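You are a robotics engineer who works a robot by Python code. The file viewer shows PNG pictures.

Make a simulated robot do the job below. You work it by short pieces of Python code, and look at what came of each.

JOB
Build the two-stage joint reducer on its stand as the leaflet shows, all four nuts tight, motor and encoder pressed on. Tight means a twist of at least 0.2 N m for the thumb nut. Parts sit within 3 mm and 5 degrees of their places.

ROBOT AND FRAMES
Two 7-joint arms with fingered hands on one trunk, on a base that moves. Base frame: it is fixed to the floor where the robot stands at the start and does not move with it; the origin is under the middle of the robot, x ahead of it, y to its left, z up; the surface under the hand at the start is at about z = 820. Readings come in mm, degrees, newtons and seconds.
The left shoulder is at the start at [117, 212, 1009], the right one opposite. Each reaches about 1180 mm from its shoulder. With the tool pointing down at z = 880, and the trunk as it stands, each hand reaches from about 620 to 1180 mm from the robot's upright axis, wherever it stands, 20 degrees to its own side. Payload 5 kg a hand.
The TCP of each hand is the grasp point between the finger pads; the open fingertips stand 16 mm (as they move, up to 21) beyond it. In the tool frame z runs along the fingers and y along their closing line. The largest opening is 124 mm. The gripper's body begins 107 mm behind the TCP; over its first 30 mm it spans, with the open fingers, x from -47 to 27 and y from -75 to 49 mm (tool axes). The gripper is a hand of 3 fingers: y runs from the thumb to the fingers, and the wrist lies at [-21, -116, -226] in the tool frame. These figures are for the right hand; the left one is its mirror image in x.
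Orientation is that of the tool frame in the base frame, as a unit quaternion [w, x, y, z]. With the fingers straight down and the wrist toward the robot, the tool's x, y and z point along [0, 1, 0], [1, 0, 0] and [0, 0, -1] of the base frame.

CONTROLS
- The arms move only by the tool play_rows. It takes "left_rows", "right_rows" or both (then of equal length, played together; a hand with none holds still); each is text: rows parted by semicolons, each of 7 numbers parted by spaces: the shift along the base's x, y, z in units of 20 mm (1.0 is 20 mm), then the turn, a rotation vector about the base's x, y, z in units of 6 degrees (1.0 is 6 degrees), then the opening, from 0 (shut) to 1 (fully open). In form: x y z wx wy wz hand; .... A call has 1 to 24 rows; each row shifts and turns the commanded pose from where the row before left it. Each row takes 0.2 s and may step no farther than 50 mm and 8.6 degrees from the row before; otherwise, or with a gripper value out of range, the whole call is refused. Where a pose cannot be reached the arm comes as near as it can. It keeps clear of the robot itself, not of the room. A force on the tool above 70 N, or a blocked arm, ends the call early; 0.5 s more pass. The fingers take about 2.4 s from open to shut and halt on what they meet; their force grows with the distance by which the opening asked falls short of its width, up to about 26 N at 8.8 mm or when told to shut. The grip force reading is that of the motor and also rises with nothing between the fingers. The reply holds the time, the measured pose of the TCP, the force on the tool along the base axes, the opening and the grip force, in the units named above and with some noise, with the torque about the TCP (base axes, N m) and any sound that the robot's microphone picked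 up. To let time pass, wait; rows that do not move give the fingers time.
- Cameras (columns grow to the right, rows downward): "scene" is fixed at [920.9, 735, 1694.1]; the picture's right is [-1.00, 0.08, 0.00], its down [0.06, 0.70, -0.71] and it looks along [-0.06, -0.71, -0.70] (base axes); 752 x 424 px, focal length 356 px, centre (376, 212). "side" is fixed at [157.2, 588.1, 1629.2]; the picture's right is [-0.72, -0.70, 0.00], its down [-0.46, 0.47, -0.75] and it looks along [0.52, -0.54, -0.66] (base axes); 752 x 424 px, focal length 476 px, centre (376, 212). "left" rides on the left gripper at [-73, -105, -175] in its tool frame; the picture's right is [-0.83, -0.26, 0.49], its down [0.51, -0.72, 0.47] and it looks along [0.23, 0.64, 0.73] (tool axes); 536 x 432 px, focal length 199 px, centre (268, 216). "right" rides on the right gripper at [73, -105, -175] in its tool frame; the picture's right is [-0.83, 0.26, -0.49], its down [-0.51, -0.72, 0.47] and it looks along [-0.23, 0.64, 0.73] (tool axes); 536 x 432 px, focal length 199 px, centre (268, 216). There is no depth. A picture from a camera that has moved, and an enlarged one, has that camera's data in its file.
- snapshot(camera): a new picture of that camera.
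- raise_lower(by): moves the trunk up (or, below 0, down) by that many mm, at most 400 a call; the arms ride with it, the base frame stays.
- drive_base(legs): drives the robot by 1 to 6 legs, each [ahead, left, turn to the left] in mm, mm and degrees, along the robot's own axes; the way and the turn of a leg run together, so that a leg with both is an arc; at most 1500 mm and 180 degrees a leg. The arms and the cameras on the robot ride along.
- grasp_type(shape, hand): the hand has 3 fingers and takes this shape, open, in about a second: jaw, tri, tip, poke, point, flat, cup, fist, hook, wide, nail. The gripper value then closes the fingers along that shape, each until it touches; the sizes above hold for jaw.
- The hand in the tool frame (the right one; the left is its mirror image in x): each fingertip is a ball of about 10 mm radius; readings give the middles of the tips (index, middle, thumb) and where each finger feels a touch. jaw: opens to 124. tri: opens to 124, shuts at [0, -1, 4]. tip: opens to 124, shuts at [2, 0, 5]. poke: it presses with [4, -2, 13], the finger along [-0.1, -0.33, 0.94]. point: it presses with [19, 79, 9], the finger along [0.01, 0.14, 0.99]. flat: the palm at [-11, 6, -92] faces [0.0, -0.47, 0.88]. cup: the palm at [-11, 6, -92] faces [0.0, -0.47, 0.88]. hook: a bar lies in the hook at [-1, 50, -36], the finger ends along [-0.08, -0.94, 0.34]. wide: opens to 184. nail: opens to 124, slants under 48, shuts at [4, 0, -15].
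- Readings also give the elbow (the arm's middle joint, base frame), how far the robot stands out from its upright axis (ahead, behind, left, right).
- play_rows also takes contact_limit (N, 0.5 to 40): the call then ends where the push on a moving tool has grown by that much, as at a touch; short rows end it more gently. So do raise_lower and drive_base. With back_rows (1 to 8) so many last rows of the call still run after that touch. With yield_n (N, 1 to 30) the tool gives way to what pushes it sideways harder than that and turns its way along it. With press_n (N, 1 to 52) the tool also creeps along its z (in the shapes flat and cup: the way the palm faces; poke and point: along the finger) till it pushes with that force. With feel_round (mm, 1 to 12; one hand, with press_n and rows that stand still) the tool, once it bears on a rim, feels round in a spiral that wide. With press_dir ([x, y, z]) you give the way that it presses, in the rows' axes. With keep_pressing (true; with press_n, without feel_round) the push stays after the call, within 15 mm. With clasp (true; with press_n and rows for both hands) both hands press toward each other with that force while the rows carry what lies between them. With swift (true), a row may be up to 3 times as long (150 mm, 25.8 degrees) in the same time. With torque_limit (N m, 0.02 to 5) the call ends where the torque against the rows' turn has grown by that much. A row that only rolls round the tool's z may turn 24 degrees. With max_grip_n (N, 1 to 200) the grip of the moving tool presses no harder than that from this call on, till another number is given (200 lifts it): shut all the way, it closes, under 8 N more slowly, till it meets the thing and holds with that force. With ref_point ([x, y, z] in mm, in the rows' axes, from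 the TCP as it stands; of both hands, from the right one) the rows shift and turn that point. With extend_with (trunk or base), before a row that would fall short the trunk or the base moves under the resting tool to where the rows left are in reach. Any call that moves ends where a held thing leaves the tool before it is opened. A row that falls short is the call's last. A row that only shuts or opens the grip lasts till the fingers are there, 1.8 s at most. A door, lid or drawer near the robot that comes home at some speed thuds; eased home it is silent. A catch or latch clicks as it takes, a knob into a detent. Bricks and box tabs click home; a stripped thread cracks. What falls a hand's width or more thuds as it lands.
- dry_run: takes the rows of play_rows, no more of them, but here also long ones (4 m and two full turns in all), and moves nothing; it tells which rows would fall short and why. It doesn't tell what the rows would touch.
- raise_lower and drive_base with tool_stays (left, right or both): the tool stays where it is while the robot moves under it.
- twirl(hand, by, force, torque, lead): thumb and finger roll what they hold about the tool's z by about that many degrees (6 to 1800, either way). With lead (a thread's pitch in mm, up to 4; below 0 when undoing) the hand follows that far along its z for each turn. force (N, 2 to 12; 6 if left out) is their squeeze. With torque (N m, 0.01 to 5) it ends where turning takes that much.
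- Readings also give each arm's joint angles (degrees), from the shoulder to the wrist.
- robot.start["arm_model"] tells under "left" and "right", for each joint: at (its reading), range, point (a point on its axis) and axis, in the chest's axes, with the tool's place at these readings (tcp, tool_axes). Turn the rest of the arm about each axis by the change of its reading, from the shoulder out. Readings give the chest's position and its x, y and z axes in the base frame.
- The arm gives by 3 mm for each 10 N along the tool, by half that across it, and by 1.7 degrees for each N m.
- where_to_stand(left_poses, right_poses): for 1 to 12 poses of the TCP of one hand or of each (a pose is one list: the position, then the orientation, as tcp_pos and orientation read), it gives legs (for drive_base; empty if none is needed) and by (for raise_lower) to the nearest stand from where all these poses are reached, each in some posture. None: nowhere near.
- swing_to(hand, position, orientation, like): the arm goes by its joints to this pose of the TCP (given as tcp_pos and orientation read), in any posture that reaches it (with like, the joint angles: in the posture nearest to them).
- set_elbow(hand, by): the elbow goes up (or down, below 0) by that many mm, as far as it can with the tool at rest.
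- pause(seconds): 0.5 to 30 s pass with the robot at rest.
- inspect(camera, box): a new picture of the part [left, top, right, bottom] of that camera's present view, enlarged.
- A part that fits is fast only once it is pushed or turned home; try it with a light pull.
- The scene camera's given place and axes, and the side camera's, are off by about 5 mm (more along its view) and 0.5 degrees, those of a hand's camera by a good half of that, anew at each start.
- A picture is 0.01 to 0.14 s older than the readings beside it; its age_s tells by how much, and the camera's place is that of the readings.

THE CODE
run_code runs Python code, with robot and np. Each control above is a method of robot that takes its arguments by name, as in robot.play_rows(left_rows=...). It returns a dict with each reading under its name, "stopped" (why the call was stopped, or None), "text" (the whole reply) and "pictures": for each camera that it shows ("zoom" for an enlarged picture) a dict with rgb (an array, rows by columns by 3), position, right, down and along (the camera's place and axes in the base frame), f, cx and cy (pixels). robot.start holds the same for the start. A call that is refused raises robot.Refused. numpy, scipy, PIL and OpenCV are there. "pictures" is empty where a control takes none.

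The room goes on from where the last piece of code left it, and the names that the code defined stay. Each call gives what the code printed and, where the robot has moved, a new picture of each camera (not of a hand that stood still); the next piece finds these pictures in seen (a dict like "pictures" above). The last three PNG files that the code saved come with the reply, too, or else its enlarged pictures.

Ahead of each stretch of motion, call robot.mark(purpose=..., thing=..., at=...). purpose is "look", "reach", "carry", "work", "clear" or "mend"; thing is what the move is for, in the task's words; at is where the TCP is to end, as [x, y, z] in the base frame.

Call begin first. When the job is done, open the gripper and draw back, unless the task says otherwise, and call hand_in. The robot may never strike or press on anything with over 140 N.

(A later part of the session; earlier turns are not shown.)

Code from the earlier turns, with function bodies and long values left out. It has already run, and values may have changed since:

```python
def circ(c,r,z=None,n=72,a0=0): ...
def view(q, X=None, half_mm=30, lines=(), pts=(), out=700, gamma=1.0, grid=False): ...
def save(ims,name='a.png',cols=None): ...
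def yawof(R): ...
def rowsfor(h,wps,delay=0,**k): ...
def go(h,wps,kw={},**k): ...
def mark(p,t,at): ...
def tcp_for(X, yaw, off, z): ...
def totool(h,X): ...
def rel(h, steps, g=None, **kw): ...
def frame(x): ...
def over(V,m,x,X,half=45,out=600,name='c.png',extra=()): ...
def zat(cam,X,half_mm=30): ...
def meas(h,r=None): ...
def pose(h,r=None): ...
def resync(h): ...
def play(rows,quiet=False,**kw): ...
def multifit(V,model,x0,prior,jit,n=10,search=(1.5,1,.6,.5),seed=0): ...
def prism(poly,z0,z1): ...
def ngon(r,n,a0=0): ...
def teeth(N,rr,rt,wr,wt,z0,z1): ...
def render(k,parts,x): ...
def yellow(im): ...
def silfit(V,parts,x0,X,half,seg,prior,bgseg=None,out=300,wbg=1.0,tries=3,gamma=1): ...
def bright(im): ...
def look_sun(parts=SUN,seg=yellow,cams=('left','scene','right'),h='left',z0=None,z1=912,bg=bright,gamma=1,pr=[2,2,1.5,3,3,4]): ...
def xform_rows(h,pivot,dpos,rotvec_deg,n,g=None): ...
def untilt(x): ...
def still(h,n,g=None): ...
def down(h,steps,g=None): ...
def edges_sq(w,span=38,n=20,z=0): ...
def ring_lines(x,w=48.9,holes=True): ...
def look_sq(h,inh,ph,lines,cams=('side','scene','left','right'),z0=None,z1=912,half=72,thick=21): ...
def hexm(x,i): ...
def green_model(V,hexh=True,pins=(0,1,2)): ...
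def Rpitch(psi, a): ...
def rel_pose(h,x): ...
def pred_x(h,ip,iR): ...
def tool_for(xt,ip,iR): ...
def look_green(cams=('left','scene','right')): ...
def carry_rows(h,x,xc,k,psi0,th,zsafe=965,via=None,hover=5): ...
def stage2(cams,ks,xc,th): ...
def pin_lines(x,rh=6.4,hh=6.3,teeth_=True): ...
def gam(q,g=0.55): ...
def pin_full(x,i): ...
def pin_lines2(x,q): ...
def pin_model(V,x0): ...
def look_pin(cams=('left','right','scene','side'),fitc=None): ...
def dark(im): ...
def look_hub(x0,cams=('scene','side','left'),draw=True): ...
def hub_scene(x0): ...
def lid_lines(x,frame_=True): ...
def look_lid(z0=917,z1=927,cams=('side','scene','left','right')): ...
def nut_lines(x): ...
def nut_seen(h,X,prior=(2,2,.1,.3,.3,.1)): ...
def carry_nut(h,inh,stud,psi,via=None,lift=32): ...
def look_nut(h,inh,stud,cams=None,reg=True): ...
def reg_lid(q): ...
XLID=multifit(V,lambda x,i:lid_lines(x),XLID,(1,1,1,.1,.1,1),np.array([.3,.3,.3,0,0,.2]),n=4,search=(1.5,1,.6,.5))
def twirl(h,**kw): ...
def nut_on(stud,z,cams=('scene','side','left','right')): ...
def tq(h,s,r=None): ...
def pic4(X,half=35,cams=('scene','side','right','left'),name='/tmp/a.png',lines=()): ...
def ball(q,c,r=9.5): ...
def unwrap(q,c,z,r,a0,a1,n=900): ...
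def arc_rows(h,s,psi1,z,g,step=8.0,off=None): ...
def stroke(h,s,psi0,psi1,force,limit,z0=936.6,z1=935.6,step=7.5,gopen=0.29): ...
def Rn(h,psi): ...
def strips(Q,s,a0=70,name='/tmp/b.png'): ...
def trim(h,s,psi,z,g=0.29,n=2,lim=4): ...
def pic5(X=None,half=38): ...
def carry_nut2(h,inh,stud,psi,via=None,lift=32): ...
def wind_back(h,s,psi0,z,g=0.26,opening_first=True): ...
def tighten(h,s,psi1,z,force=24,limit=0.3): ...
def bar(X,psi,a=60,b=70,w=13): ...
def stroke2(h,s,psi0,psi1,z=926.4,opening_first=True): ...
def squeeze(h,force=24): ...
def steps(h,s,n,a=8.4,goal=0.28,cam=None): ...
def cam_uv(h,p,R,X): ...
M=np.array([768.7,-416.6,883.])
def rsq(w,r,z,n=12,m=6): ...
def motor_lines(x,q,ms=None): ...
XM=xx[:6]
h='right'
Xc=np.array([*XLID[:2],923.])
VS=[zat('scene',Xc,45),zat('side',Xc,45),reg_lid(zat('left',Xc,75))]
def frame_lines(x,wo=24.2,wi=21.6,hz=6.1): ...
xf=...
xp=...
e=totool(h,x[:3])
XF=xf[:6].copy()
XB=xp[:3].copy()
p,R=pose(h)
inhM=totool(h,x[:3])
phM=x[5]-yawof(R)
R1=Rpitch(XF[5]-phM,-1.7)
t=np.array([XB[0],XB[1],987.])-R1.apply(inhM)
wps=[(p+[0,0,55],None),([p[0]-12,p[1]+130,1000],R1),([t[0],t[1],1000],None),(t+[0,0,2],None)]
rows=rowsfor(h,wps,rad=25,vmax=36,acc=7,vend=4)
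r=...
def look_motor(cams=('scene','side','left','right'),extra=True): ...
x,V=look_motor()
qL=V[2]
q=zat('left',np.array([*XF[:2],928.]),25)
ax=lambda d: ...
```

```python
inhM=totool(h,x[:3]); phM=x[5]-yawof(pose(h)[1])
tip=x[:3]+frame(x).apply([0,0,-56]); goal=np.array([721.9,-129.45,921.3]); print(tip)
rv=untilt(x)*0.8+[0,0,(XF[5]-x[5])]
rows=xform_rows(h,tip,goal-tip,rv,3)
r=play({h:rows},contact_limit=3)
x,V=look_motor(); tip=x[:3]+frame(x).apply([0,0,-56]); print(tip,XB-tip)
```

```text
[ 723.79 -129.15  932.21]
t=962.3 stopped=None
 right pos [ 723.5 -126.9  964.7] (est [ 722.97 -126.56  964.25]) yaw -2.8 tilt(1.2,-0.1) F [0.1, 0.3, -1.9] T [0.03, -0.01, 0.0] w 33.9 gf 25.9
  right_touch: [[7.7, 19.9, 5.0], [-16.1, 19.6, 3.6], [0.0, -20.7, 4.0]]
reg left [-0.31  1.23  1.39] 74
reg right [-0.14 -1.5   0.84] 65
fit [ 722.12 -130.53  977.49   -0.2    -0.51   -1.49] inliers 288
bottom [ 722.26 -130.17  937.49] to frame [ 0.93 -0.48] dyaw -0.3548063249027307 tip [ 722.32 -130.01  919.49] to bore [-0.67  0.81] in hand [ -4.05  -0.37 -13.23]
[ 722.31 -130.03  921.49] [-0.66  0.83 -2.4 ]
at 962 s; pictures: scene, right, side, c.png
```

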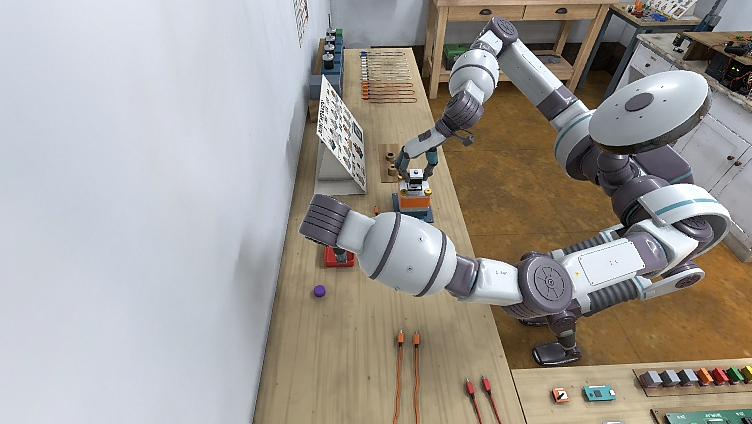

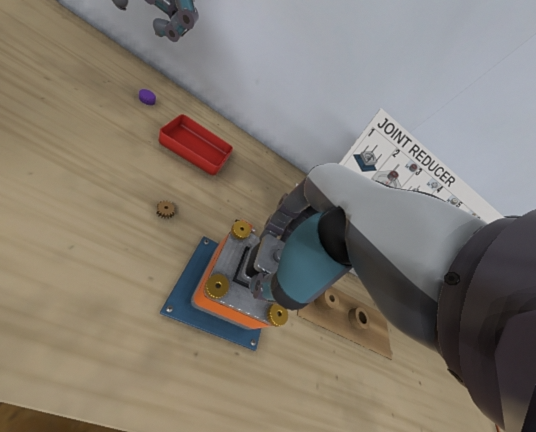

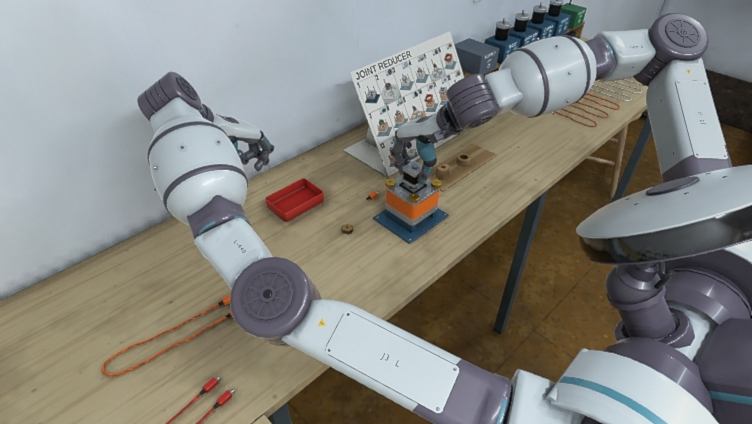

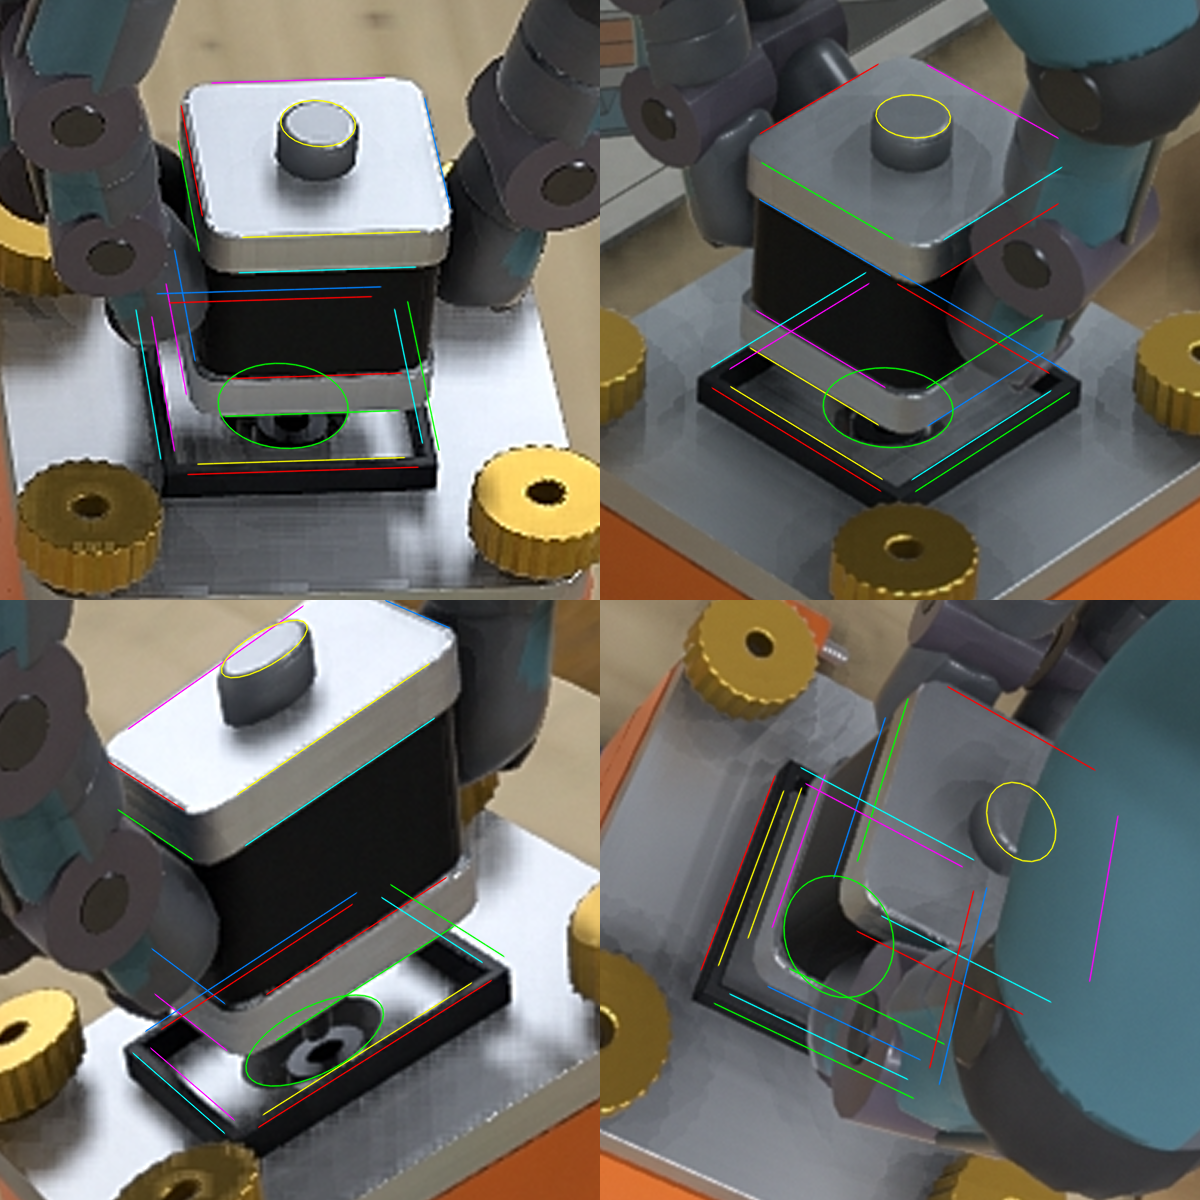

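```python
rows=[[-0.45/20,0.55/20,-0.5/20,0,0,-0.3/6,0]]+down(h,[1,1,1,1,1,1.3])
r=play({h:rows},contact_limit=3)
x,V=look_motor(); tip=x[:3]+frame(x).apply([0,0,-56]); print(tip,XB-tip)
q=zat('left',np.array([*XF[:2],925.]),25); q['position']=V[2]['position']; save([view(q,np.array([*XF[:2],924.]),24,[],out=800,gamma=.6)],'/tmp/a.png')
```

```text
t=964.0 stopped=None
 right pos [ 722.6 -125.6  956.6] (est [ 722.55 -125.87  957.16]) yaw -3.2 tilt(1.1,-0.7) F [-0.1, 0.5, -3.2] T [0.01, 0.01, 0.02] w 33.8 gf 26.2
  right_touch: [[8.1, 20.2, 4.8], [-15.4, 20.5, 4.4], [-0.1, -21.0, 4.1]]
reg left [-0.25  1.7   1.52] 76
reg right [ 0.18 -1.68  0.28] 69
fit [ 720.55 -129.82  970.55   -0.32    0.02   -1.94] inliers 288
bottom [ 720.77 -129.83  930.55] to frame [ 2.41 -0.82] dyaw 0.09260803988600252 tip [ 720.87 -129.84  912.55] to bore [0.78 0.64] in hand [ -4.15  -1.5  -13.4 ]
[ 720.86 -129.84  914.55] [0.79 0.64 4.54]
at 964 s; pictures: scene, right, side, c.png, a.png
```

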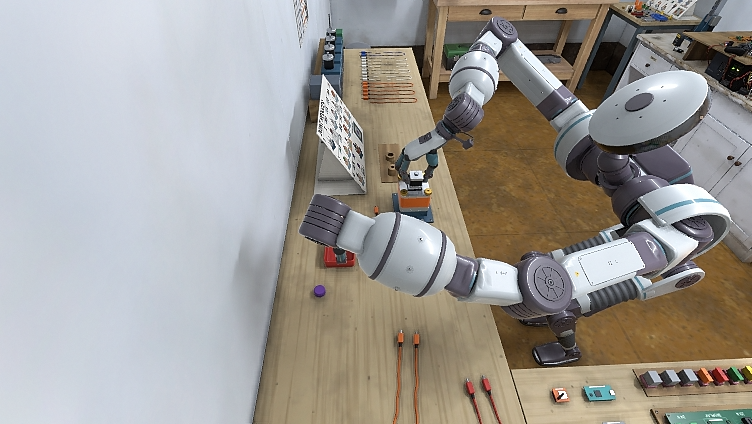

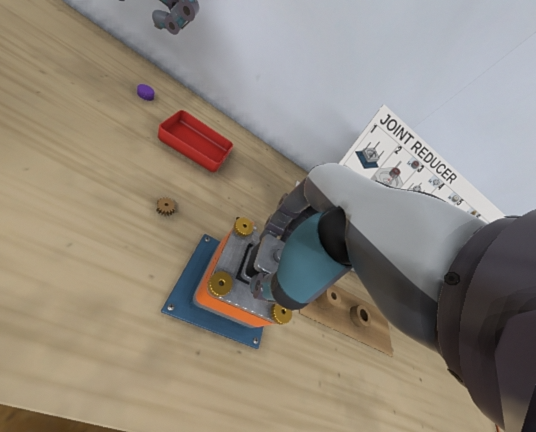

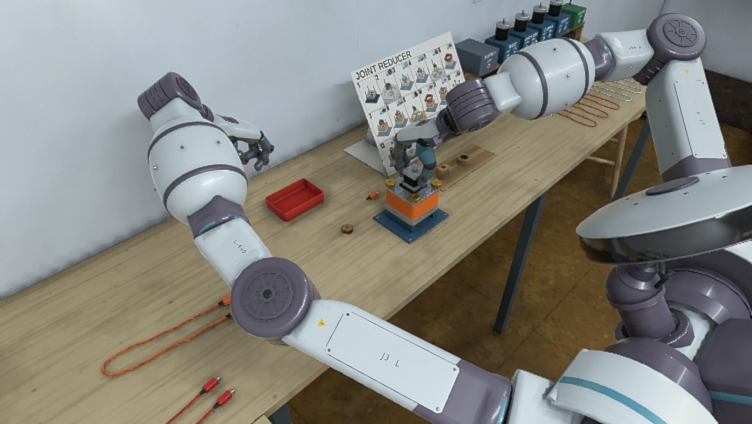

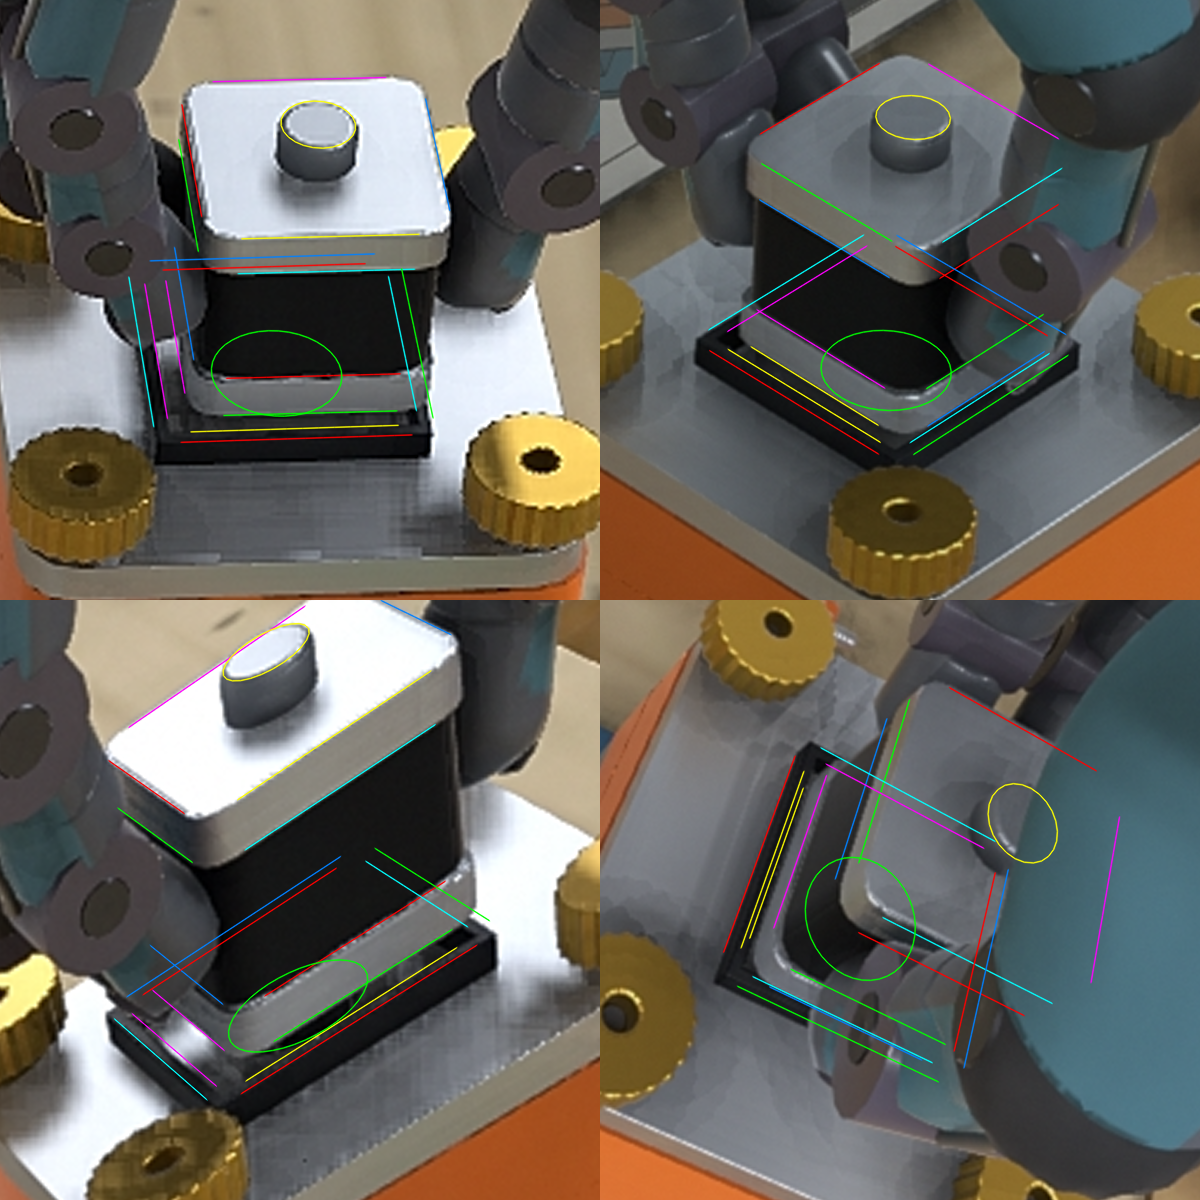

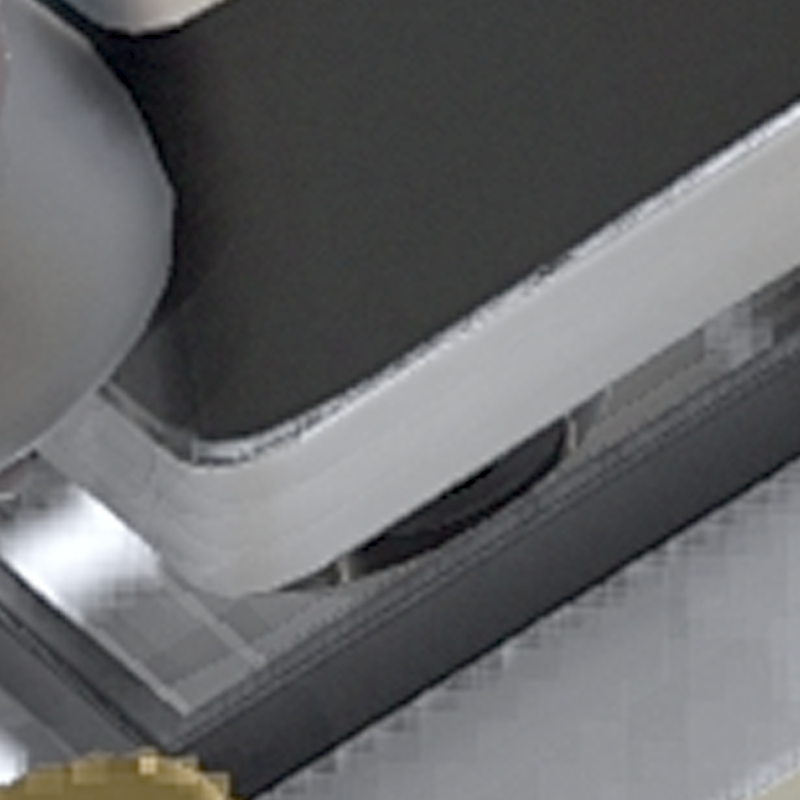

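```python
b=x[:3]+frame(x).apply([0,0,-40]); d=np.r_[XF[:2]-b[:2],-1.9]
r=play({h:xform_rows(h,b,d,untilt(x)*0.5,3)},contact_limit=5)
x,V=look_motor()
```

```text
t=964.9 stopped=None
 right pos [ 724.6 -126.1  954. ] (est [ 724.88 -126.48  954.81]) yaw -3.1 tilt(0.6,-0.6) F [0.2, -0.6, -1.9] T [-0.04, 0.01, 0.02] w 33.8 gf 26.4
  right_touch: [[7.6, 19.9, 5.1], [-15.9, 19.6, 3.8], [0.4, -21.3, 4.1]]
reg left [-0.33  1.37  1.32] 78
reg right [-0.02 -1.52  0.93] 66
fit [ 722.92 -130.13  967.13    0.25   -0.09   -1.67] inliers 315
bottom [ 722.74 -130.07  927.13] to frame [ 0.44 -0.58] dyaw -0.1737283302533037 tip [ 722.66 -130.04  909.13] to bore [-1.01  0.84] in hand [ -3.85  -1.59 -12.31]
at 965 s; pictures: scene, right, side, c.png
```

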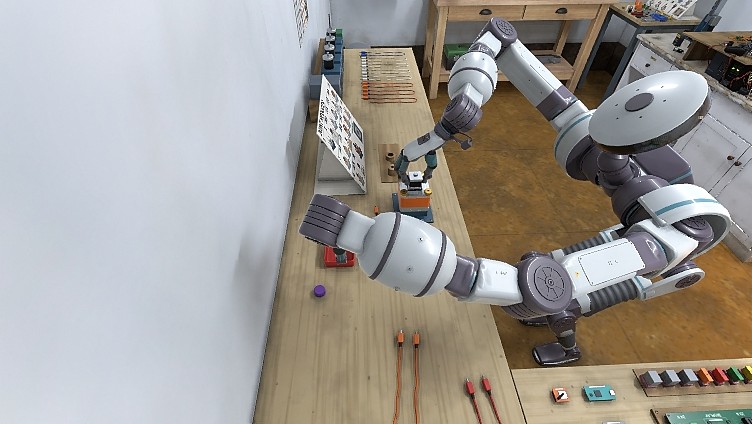

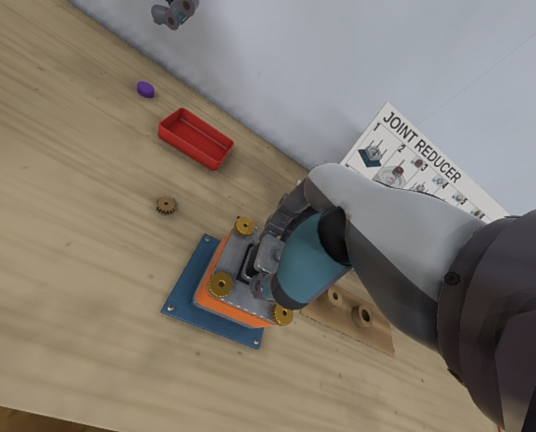

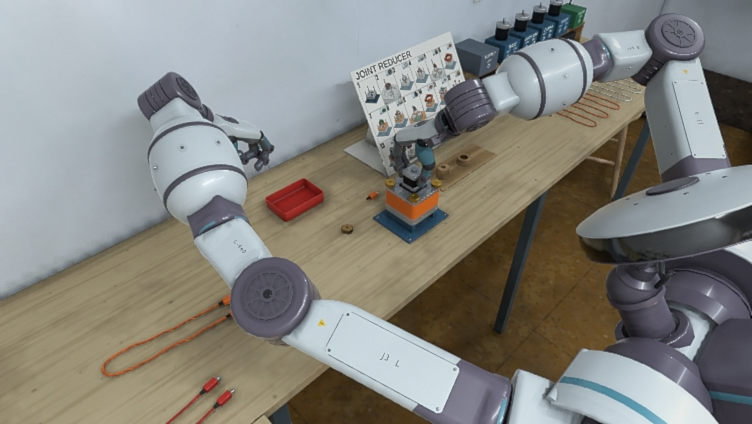

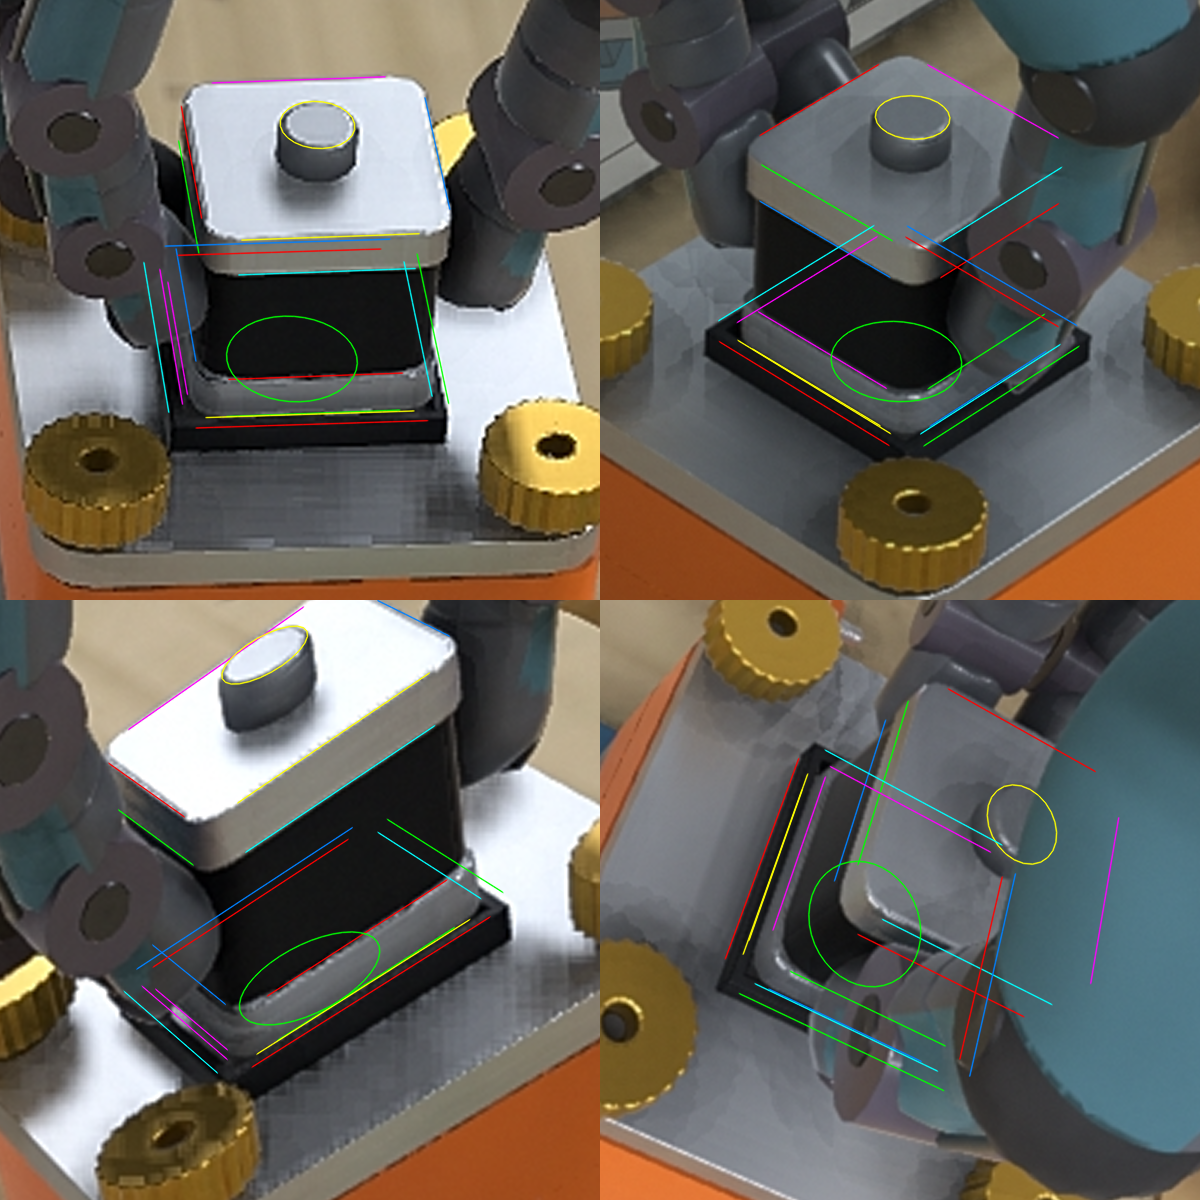

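```python
import inspect as _i
h='right'
p,R=pose(h); print(p)
mark('work','motor',p+[0.4,-0.5,-6])
r=rel(h,[(0.4,-0.5,0),(0,0,-1.5),(0,0,-1.5),(0,0,-1.5),(0,0,-1.5),(0,0,-1.0),(0,0,-1.0)],contact_limit=6)
x,V=look_motor()
```

```text
[ 724.88 -126.48  954.81]
t=966.7 stopped=None
 right pos [ 725.  -125.8  948.7] (est [ 725.18 -126.57  947.47]) yaw -3.2 tilt(0.7,-0.6) F [0.8, 0.2, 2.2] T [0.0, 0.0, -0.02] w 33.6 gf 26.1
  right_touch: [[8.4, 20.5, 5.3], [-15.2, 21.3, 4.5], [-0.5, -21.1, 4.1]]
reg left [-1.71 -3.16 -1.83] 59
reg right [ 0.25 -1.1   0.59] 46
fit [ 724.06 -131.51  961.24   -0.59   -0.67   -1.7 ] inliers 226
bottom [ 724.47 -131.05  921.24] to frame [-1.28  0.4 ] dyaw -0.14372040826716237 tip [ 724.66 -130.84  903.24] to bore [-3.01  1.64] in hand [ -5.12  -0.66 -13.73]
at 967 s; pictures: scene, right, side, c.png
```

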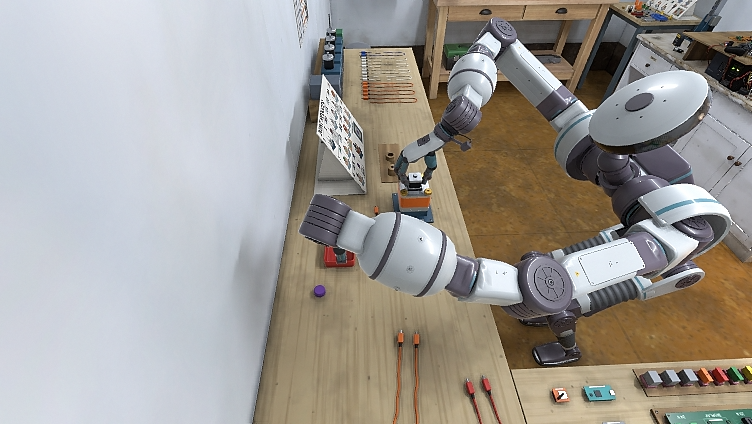

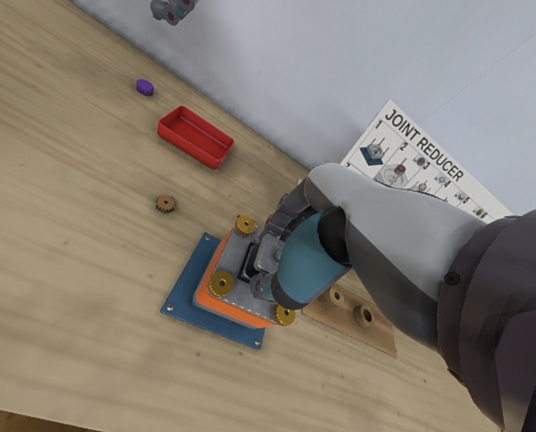

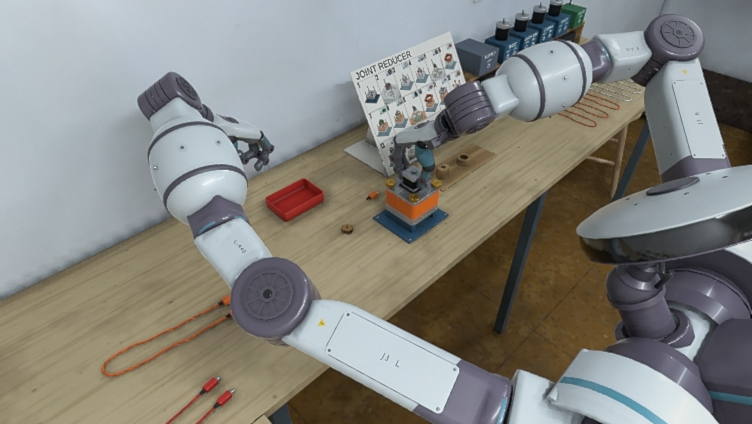

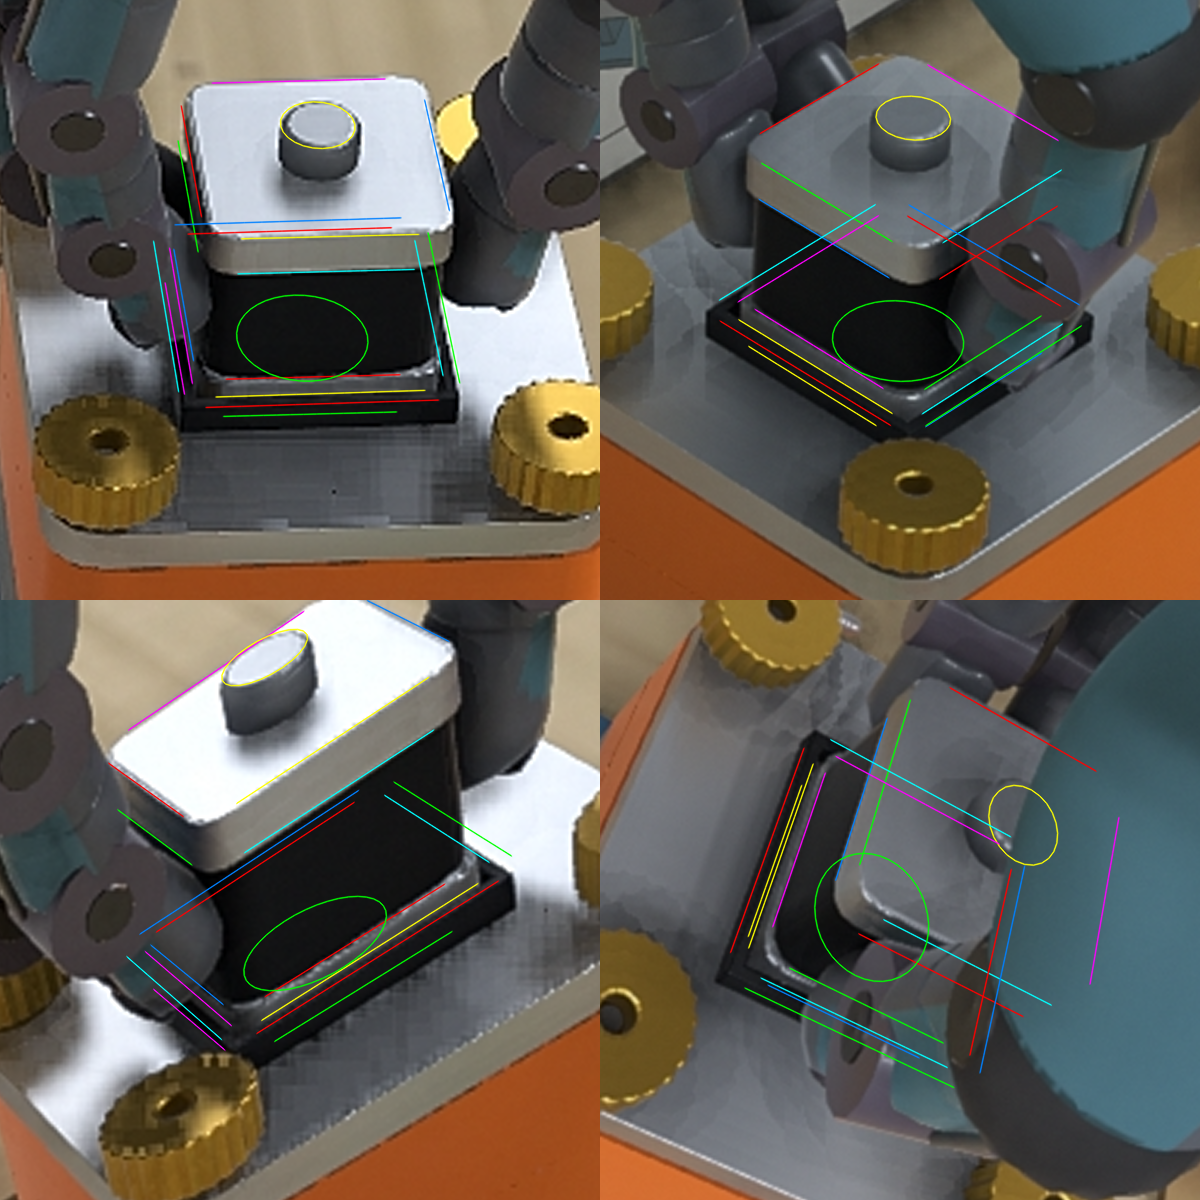

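```python
p,R=pose(h)
mark('work','motor',p+[0,0,-1])
r=play({h:still(h,8)},press_n=22)
print(r['text'][-600:])
x,V=look_motor()
```

```text
t=968.4 stopped=None
 right pos [ 724.  -126.3  948.6] (est [ 724.77 -126.47  948.6 ]) yaw -3.2 tilt(1.2,-0.6) F [0.1, -2.1, 19.5] T [-0.02, -0.07, -0.02] w 34.2 gf 26.6
  right_mean force: [0.23, -1.61, 15.75]
  right_touch: [[7.5, 19.8, 5.1], [-14.7, 21.4, 5.1], [-0.2, -21.1, 3.0]]
  heard: snap
: 26.6
right_shape: jaw
right_fingertips: [[9.0, 26.2, 4.8], [-15.1, 27.2, 4.5], [-1.7, -27.8, 3.4]]
right_touch: [[7.5, 19.8, 5.1], [-14.7, 21.4, 5.1], [-0.2, -21.1, 3.0]]
right_joint angles: [-9.9, 134.7, 63.6, 120.8, 77.4, -70.3, 79.9]
right_elbow: [401.2, -529.5, 1228.3]
right joints allow a turn about the tool's z of: [60.0, -160.0]
trunk travel left (down, up): [-201.0, 362.0]
robot x, y, heading: [-0.1, 1.8, -0.1]
stands out: [1031.0, 305.0, 453.0, 618.0]
chest position: [101.3, 0.4, 1023.7]
chest axes: [[0.7677, -0.0001, -0.6408], [0.0, 1.0, -0.0001], [0.6408, 0.0, 0.7677]]
heard: snap
reg left [1.07 2.47 1.36] 60
reg right [ 0.83 -1.76 -0.65] 55
fit [ 723.53 -131.01  961.26   -0.72   -0.45   -1.53] inliers 269
bottom [ 724.03 -130.7   921.26] to frame [-0.84  0.05] dyaw -0.3222884387609668 tip [ 724.26 -130.56  903.26] to bore [-2.61  1.36] in hand [ -4.72  -0.76 -12.63]
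at 968 s; pictures: scene, side, c.png
```

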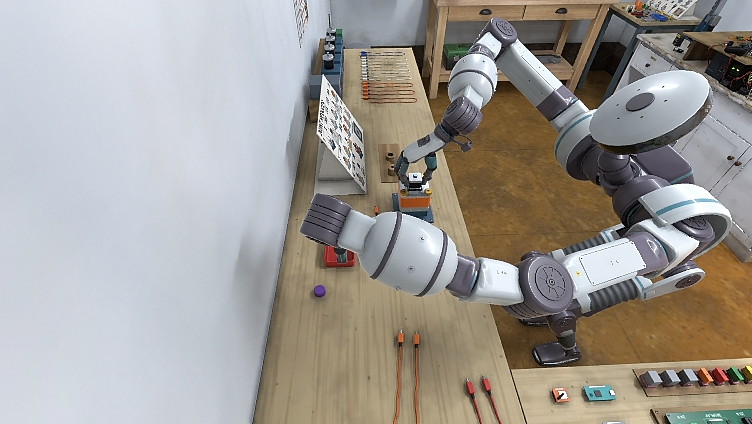

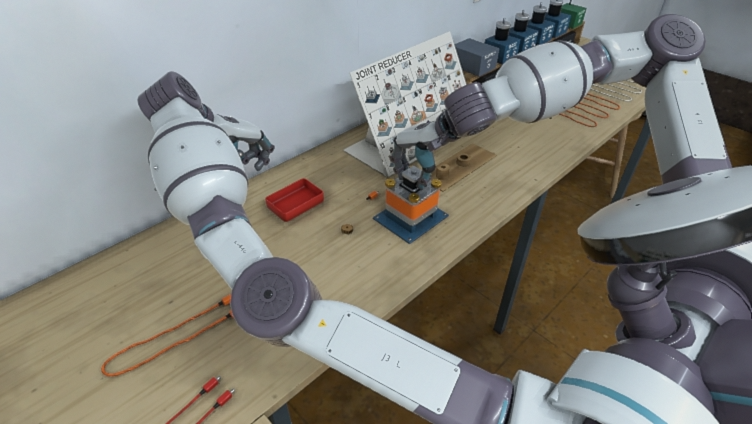

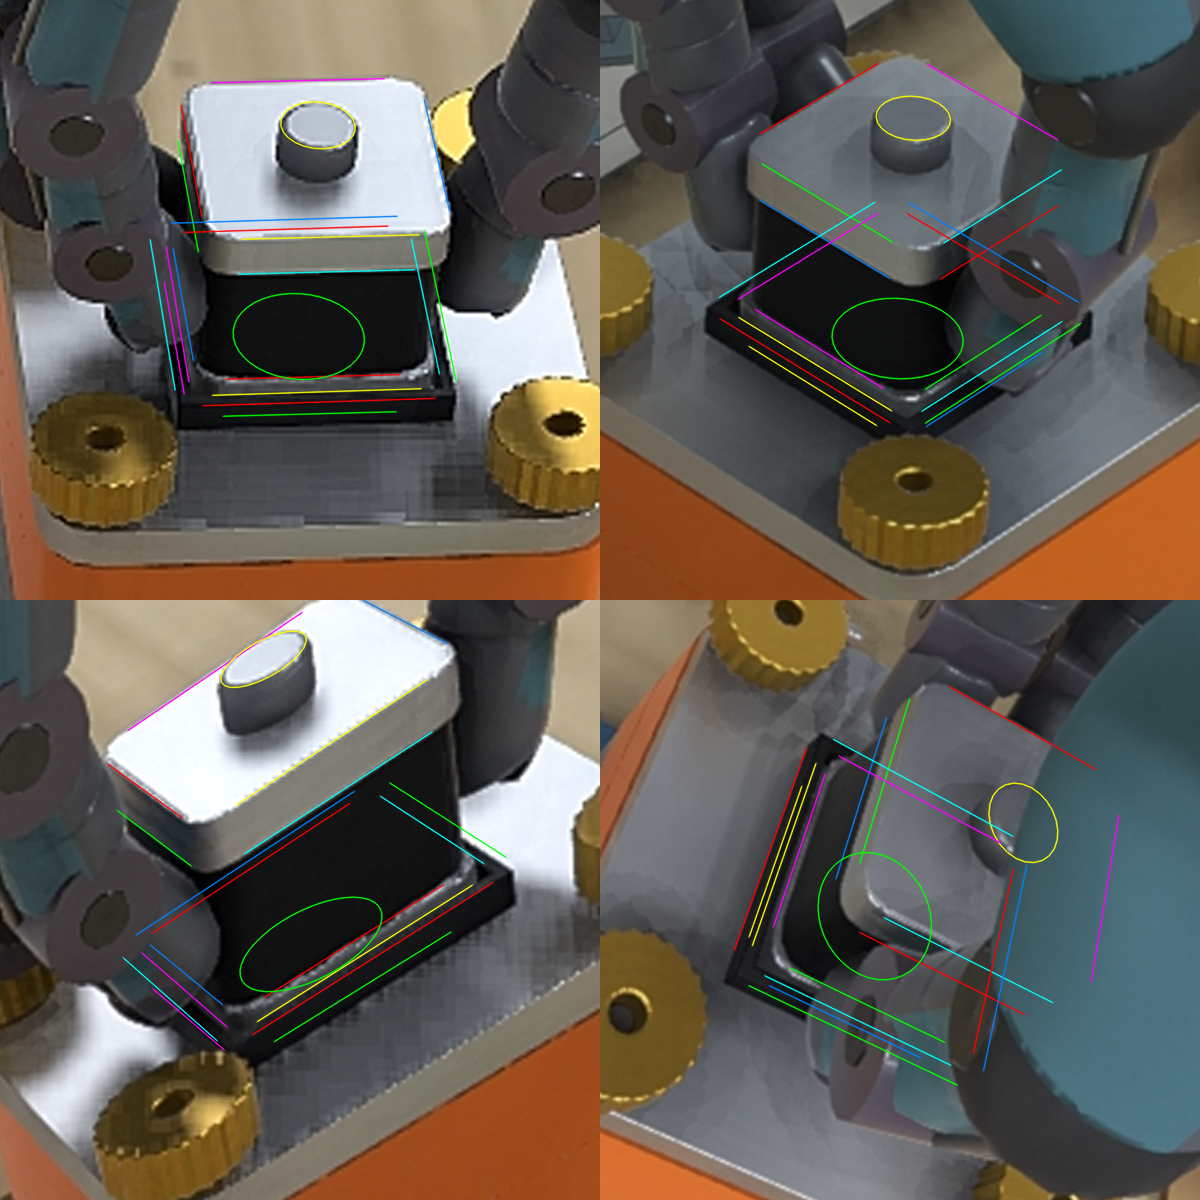

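```python
p,R=pose(h); z0=meas(h)[0][2]
mark('work','motor',p+[0,0,1])
r=rel(h,[(0,0,1.2),(0,0,1.2),(0,0,0),(0,0,0),(0,0,0)])
```

```text
t=969.5 stopped=None
 right pos [ 724.1 -126.1  948.7] (est [ 724.54 -126.34  950.2 ]) yaw -3.2 tilt(1.1,-0.5) F [0.5, -3.7, 16.1] T [-0.03, -0.07, -0.03] w 34.2 gf 26.1
  right_mean force: [0.3, -3.27, 15.37]
  right_touch: [[8.2, 20.3, 4.6], [-15.3, 19.5, 5.5], [-1.0, -20.7, 3.1]]
at 970 s; pictures: scene, side
```

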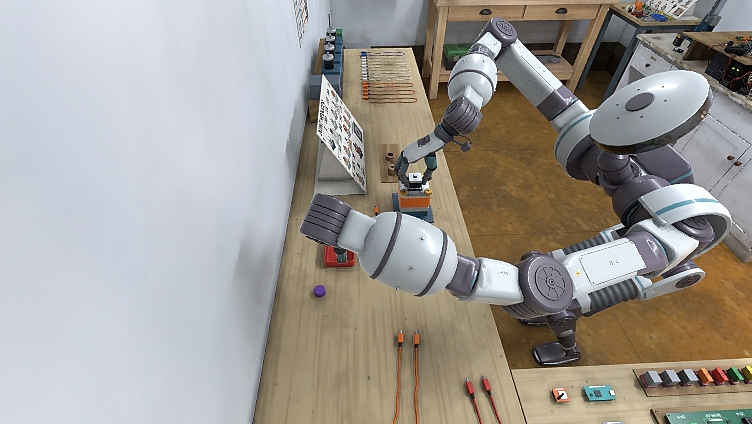

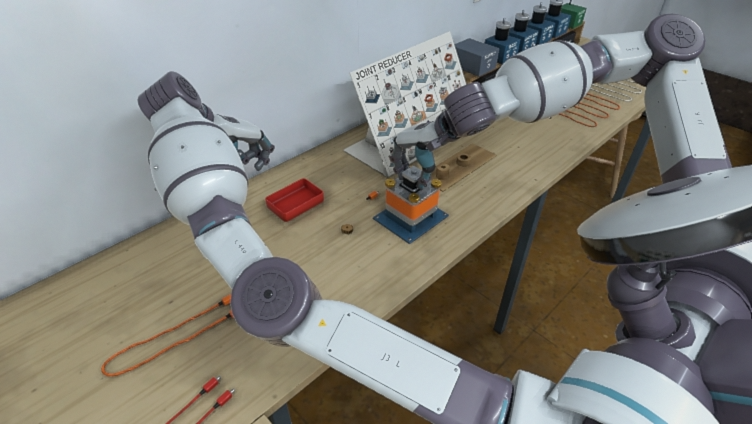

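```python
r=rel(h,[(0,0,2.5),(0,0,2.5),(0,0,1.5),(0,0,1.0),(0,0,0),(0,0,0),(0,0,0)])
```

```text
t=971.0 stopped=None
 right pos [ 724.6 -126.4  947.5] (est [ 724.6 -126.4  947.5]) yaw -3.1 tilt(0.9,-0.6) F [0.8, -2.0, 2.7] T [-0.03, -0.13, -0.01] w 33.9 gf 25.8
  right_mean force: [0.11, -2.46, 2.19]
  right_touch: [[8.2, 20.2, 5.2], [-15.3, 20.7, 4.8], [-0.7, -20.7, 4.1]]
at 971 s; pictures: scene, side
```

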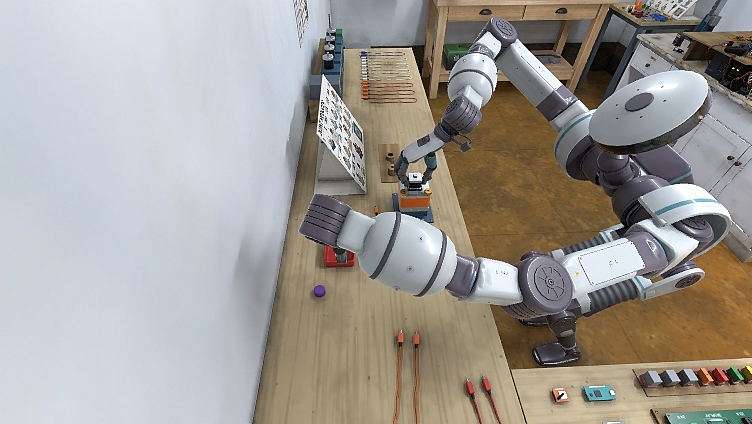

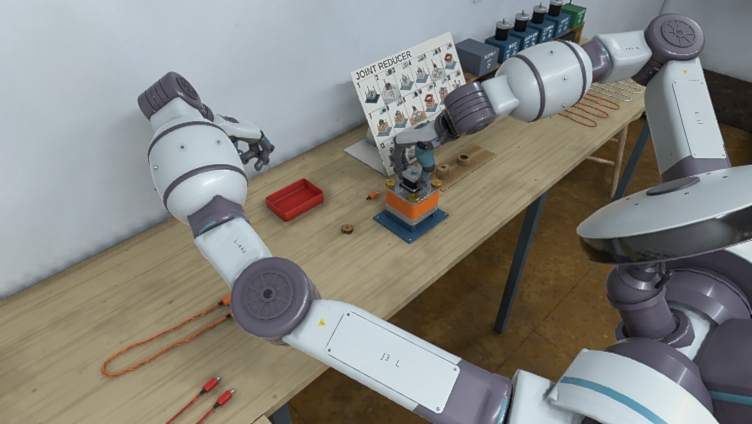

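```python
r=rel(h,[(0,0,2),(0,0,1.5),(0,0,1.0),(0,0,0),(0,0,0),(0,0,0)])
x,V=look_motor()
```

```text
t=972.4 stopped=None
 right pos [ 724.2 -127.8  948.8] (est [ 724.46 -126.89  950.88]) yaw -3.1 tilt(0.8,-0.7) F [-1.0, 0.1, -10.9] T [0.01, -0.09, 0.02] w 32.8 gf 26.0
  right_mean force: [-1.32, 0.59, -9.79]
  right_touch: [[8.3, 20.3, 5.6], [-15.2, 20.1, 4.8], [-0.6, -20.9, 4.8]]
reg left [-0.2   1.87  1.15] 69
reg right [ 0.83 -1.11  0.05] 65
fit [ 723.65 -130.83  961.48   -0.81   -0.39   -1.4 ] inliers 257
bottom [ 724.22 -130.56  921.48] to frame [-1.03 -0.09] dyaw -0.44806846564612135 tip [ 724.47 -130.43  903.48] to bore [-2.82  1.23] in hand [ -4.09  -0.44 -10.56]
at 972 s; pictures: scene, side, c.png
```

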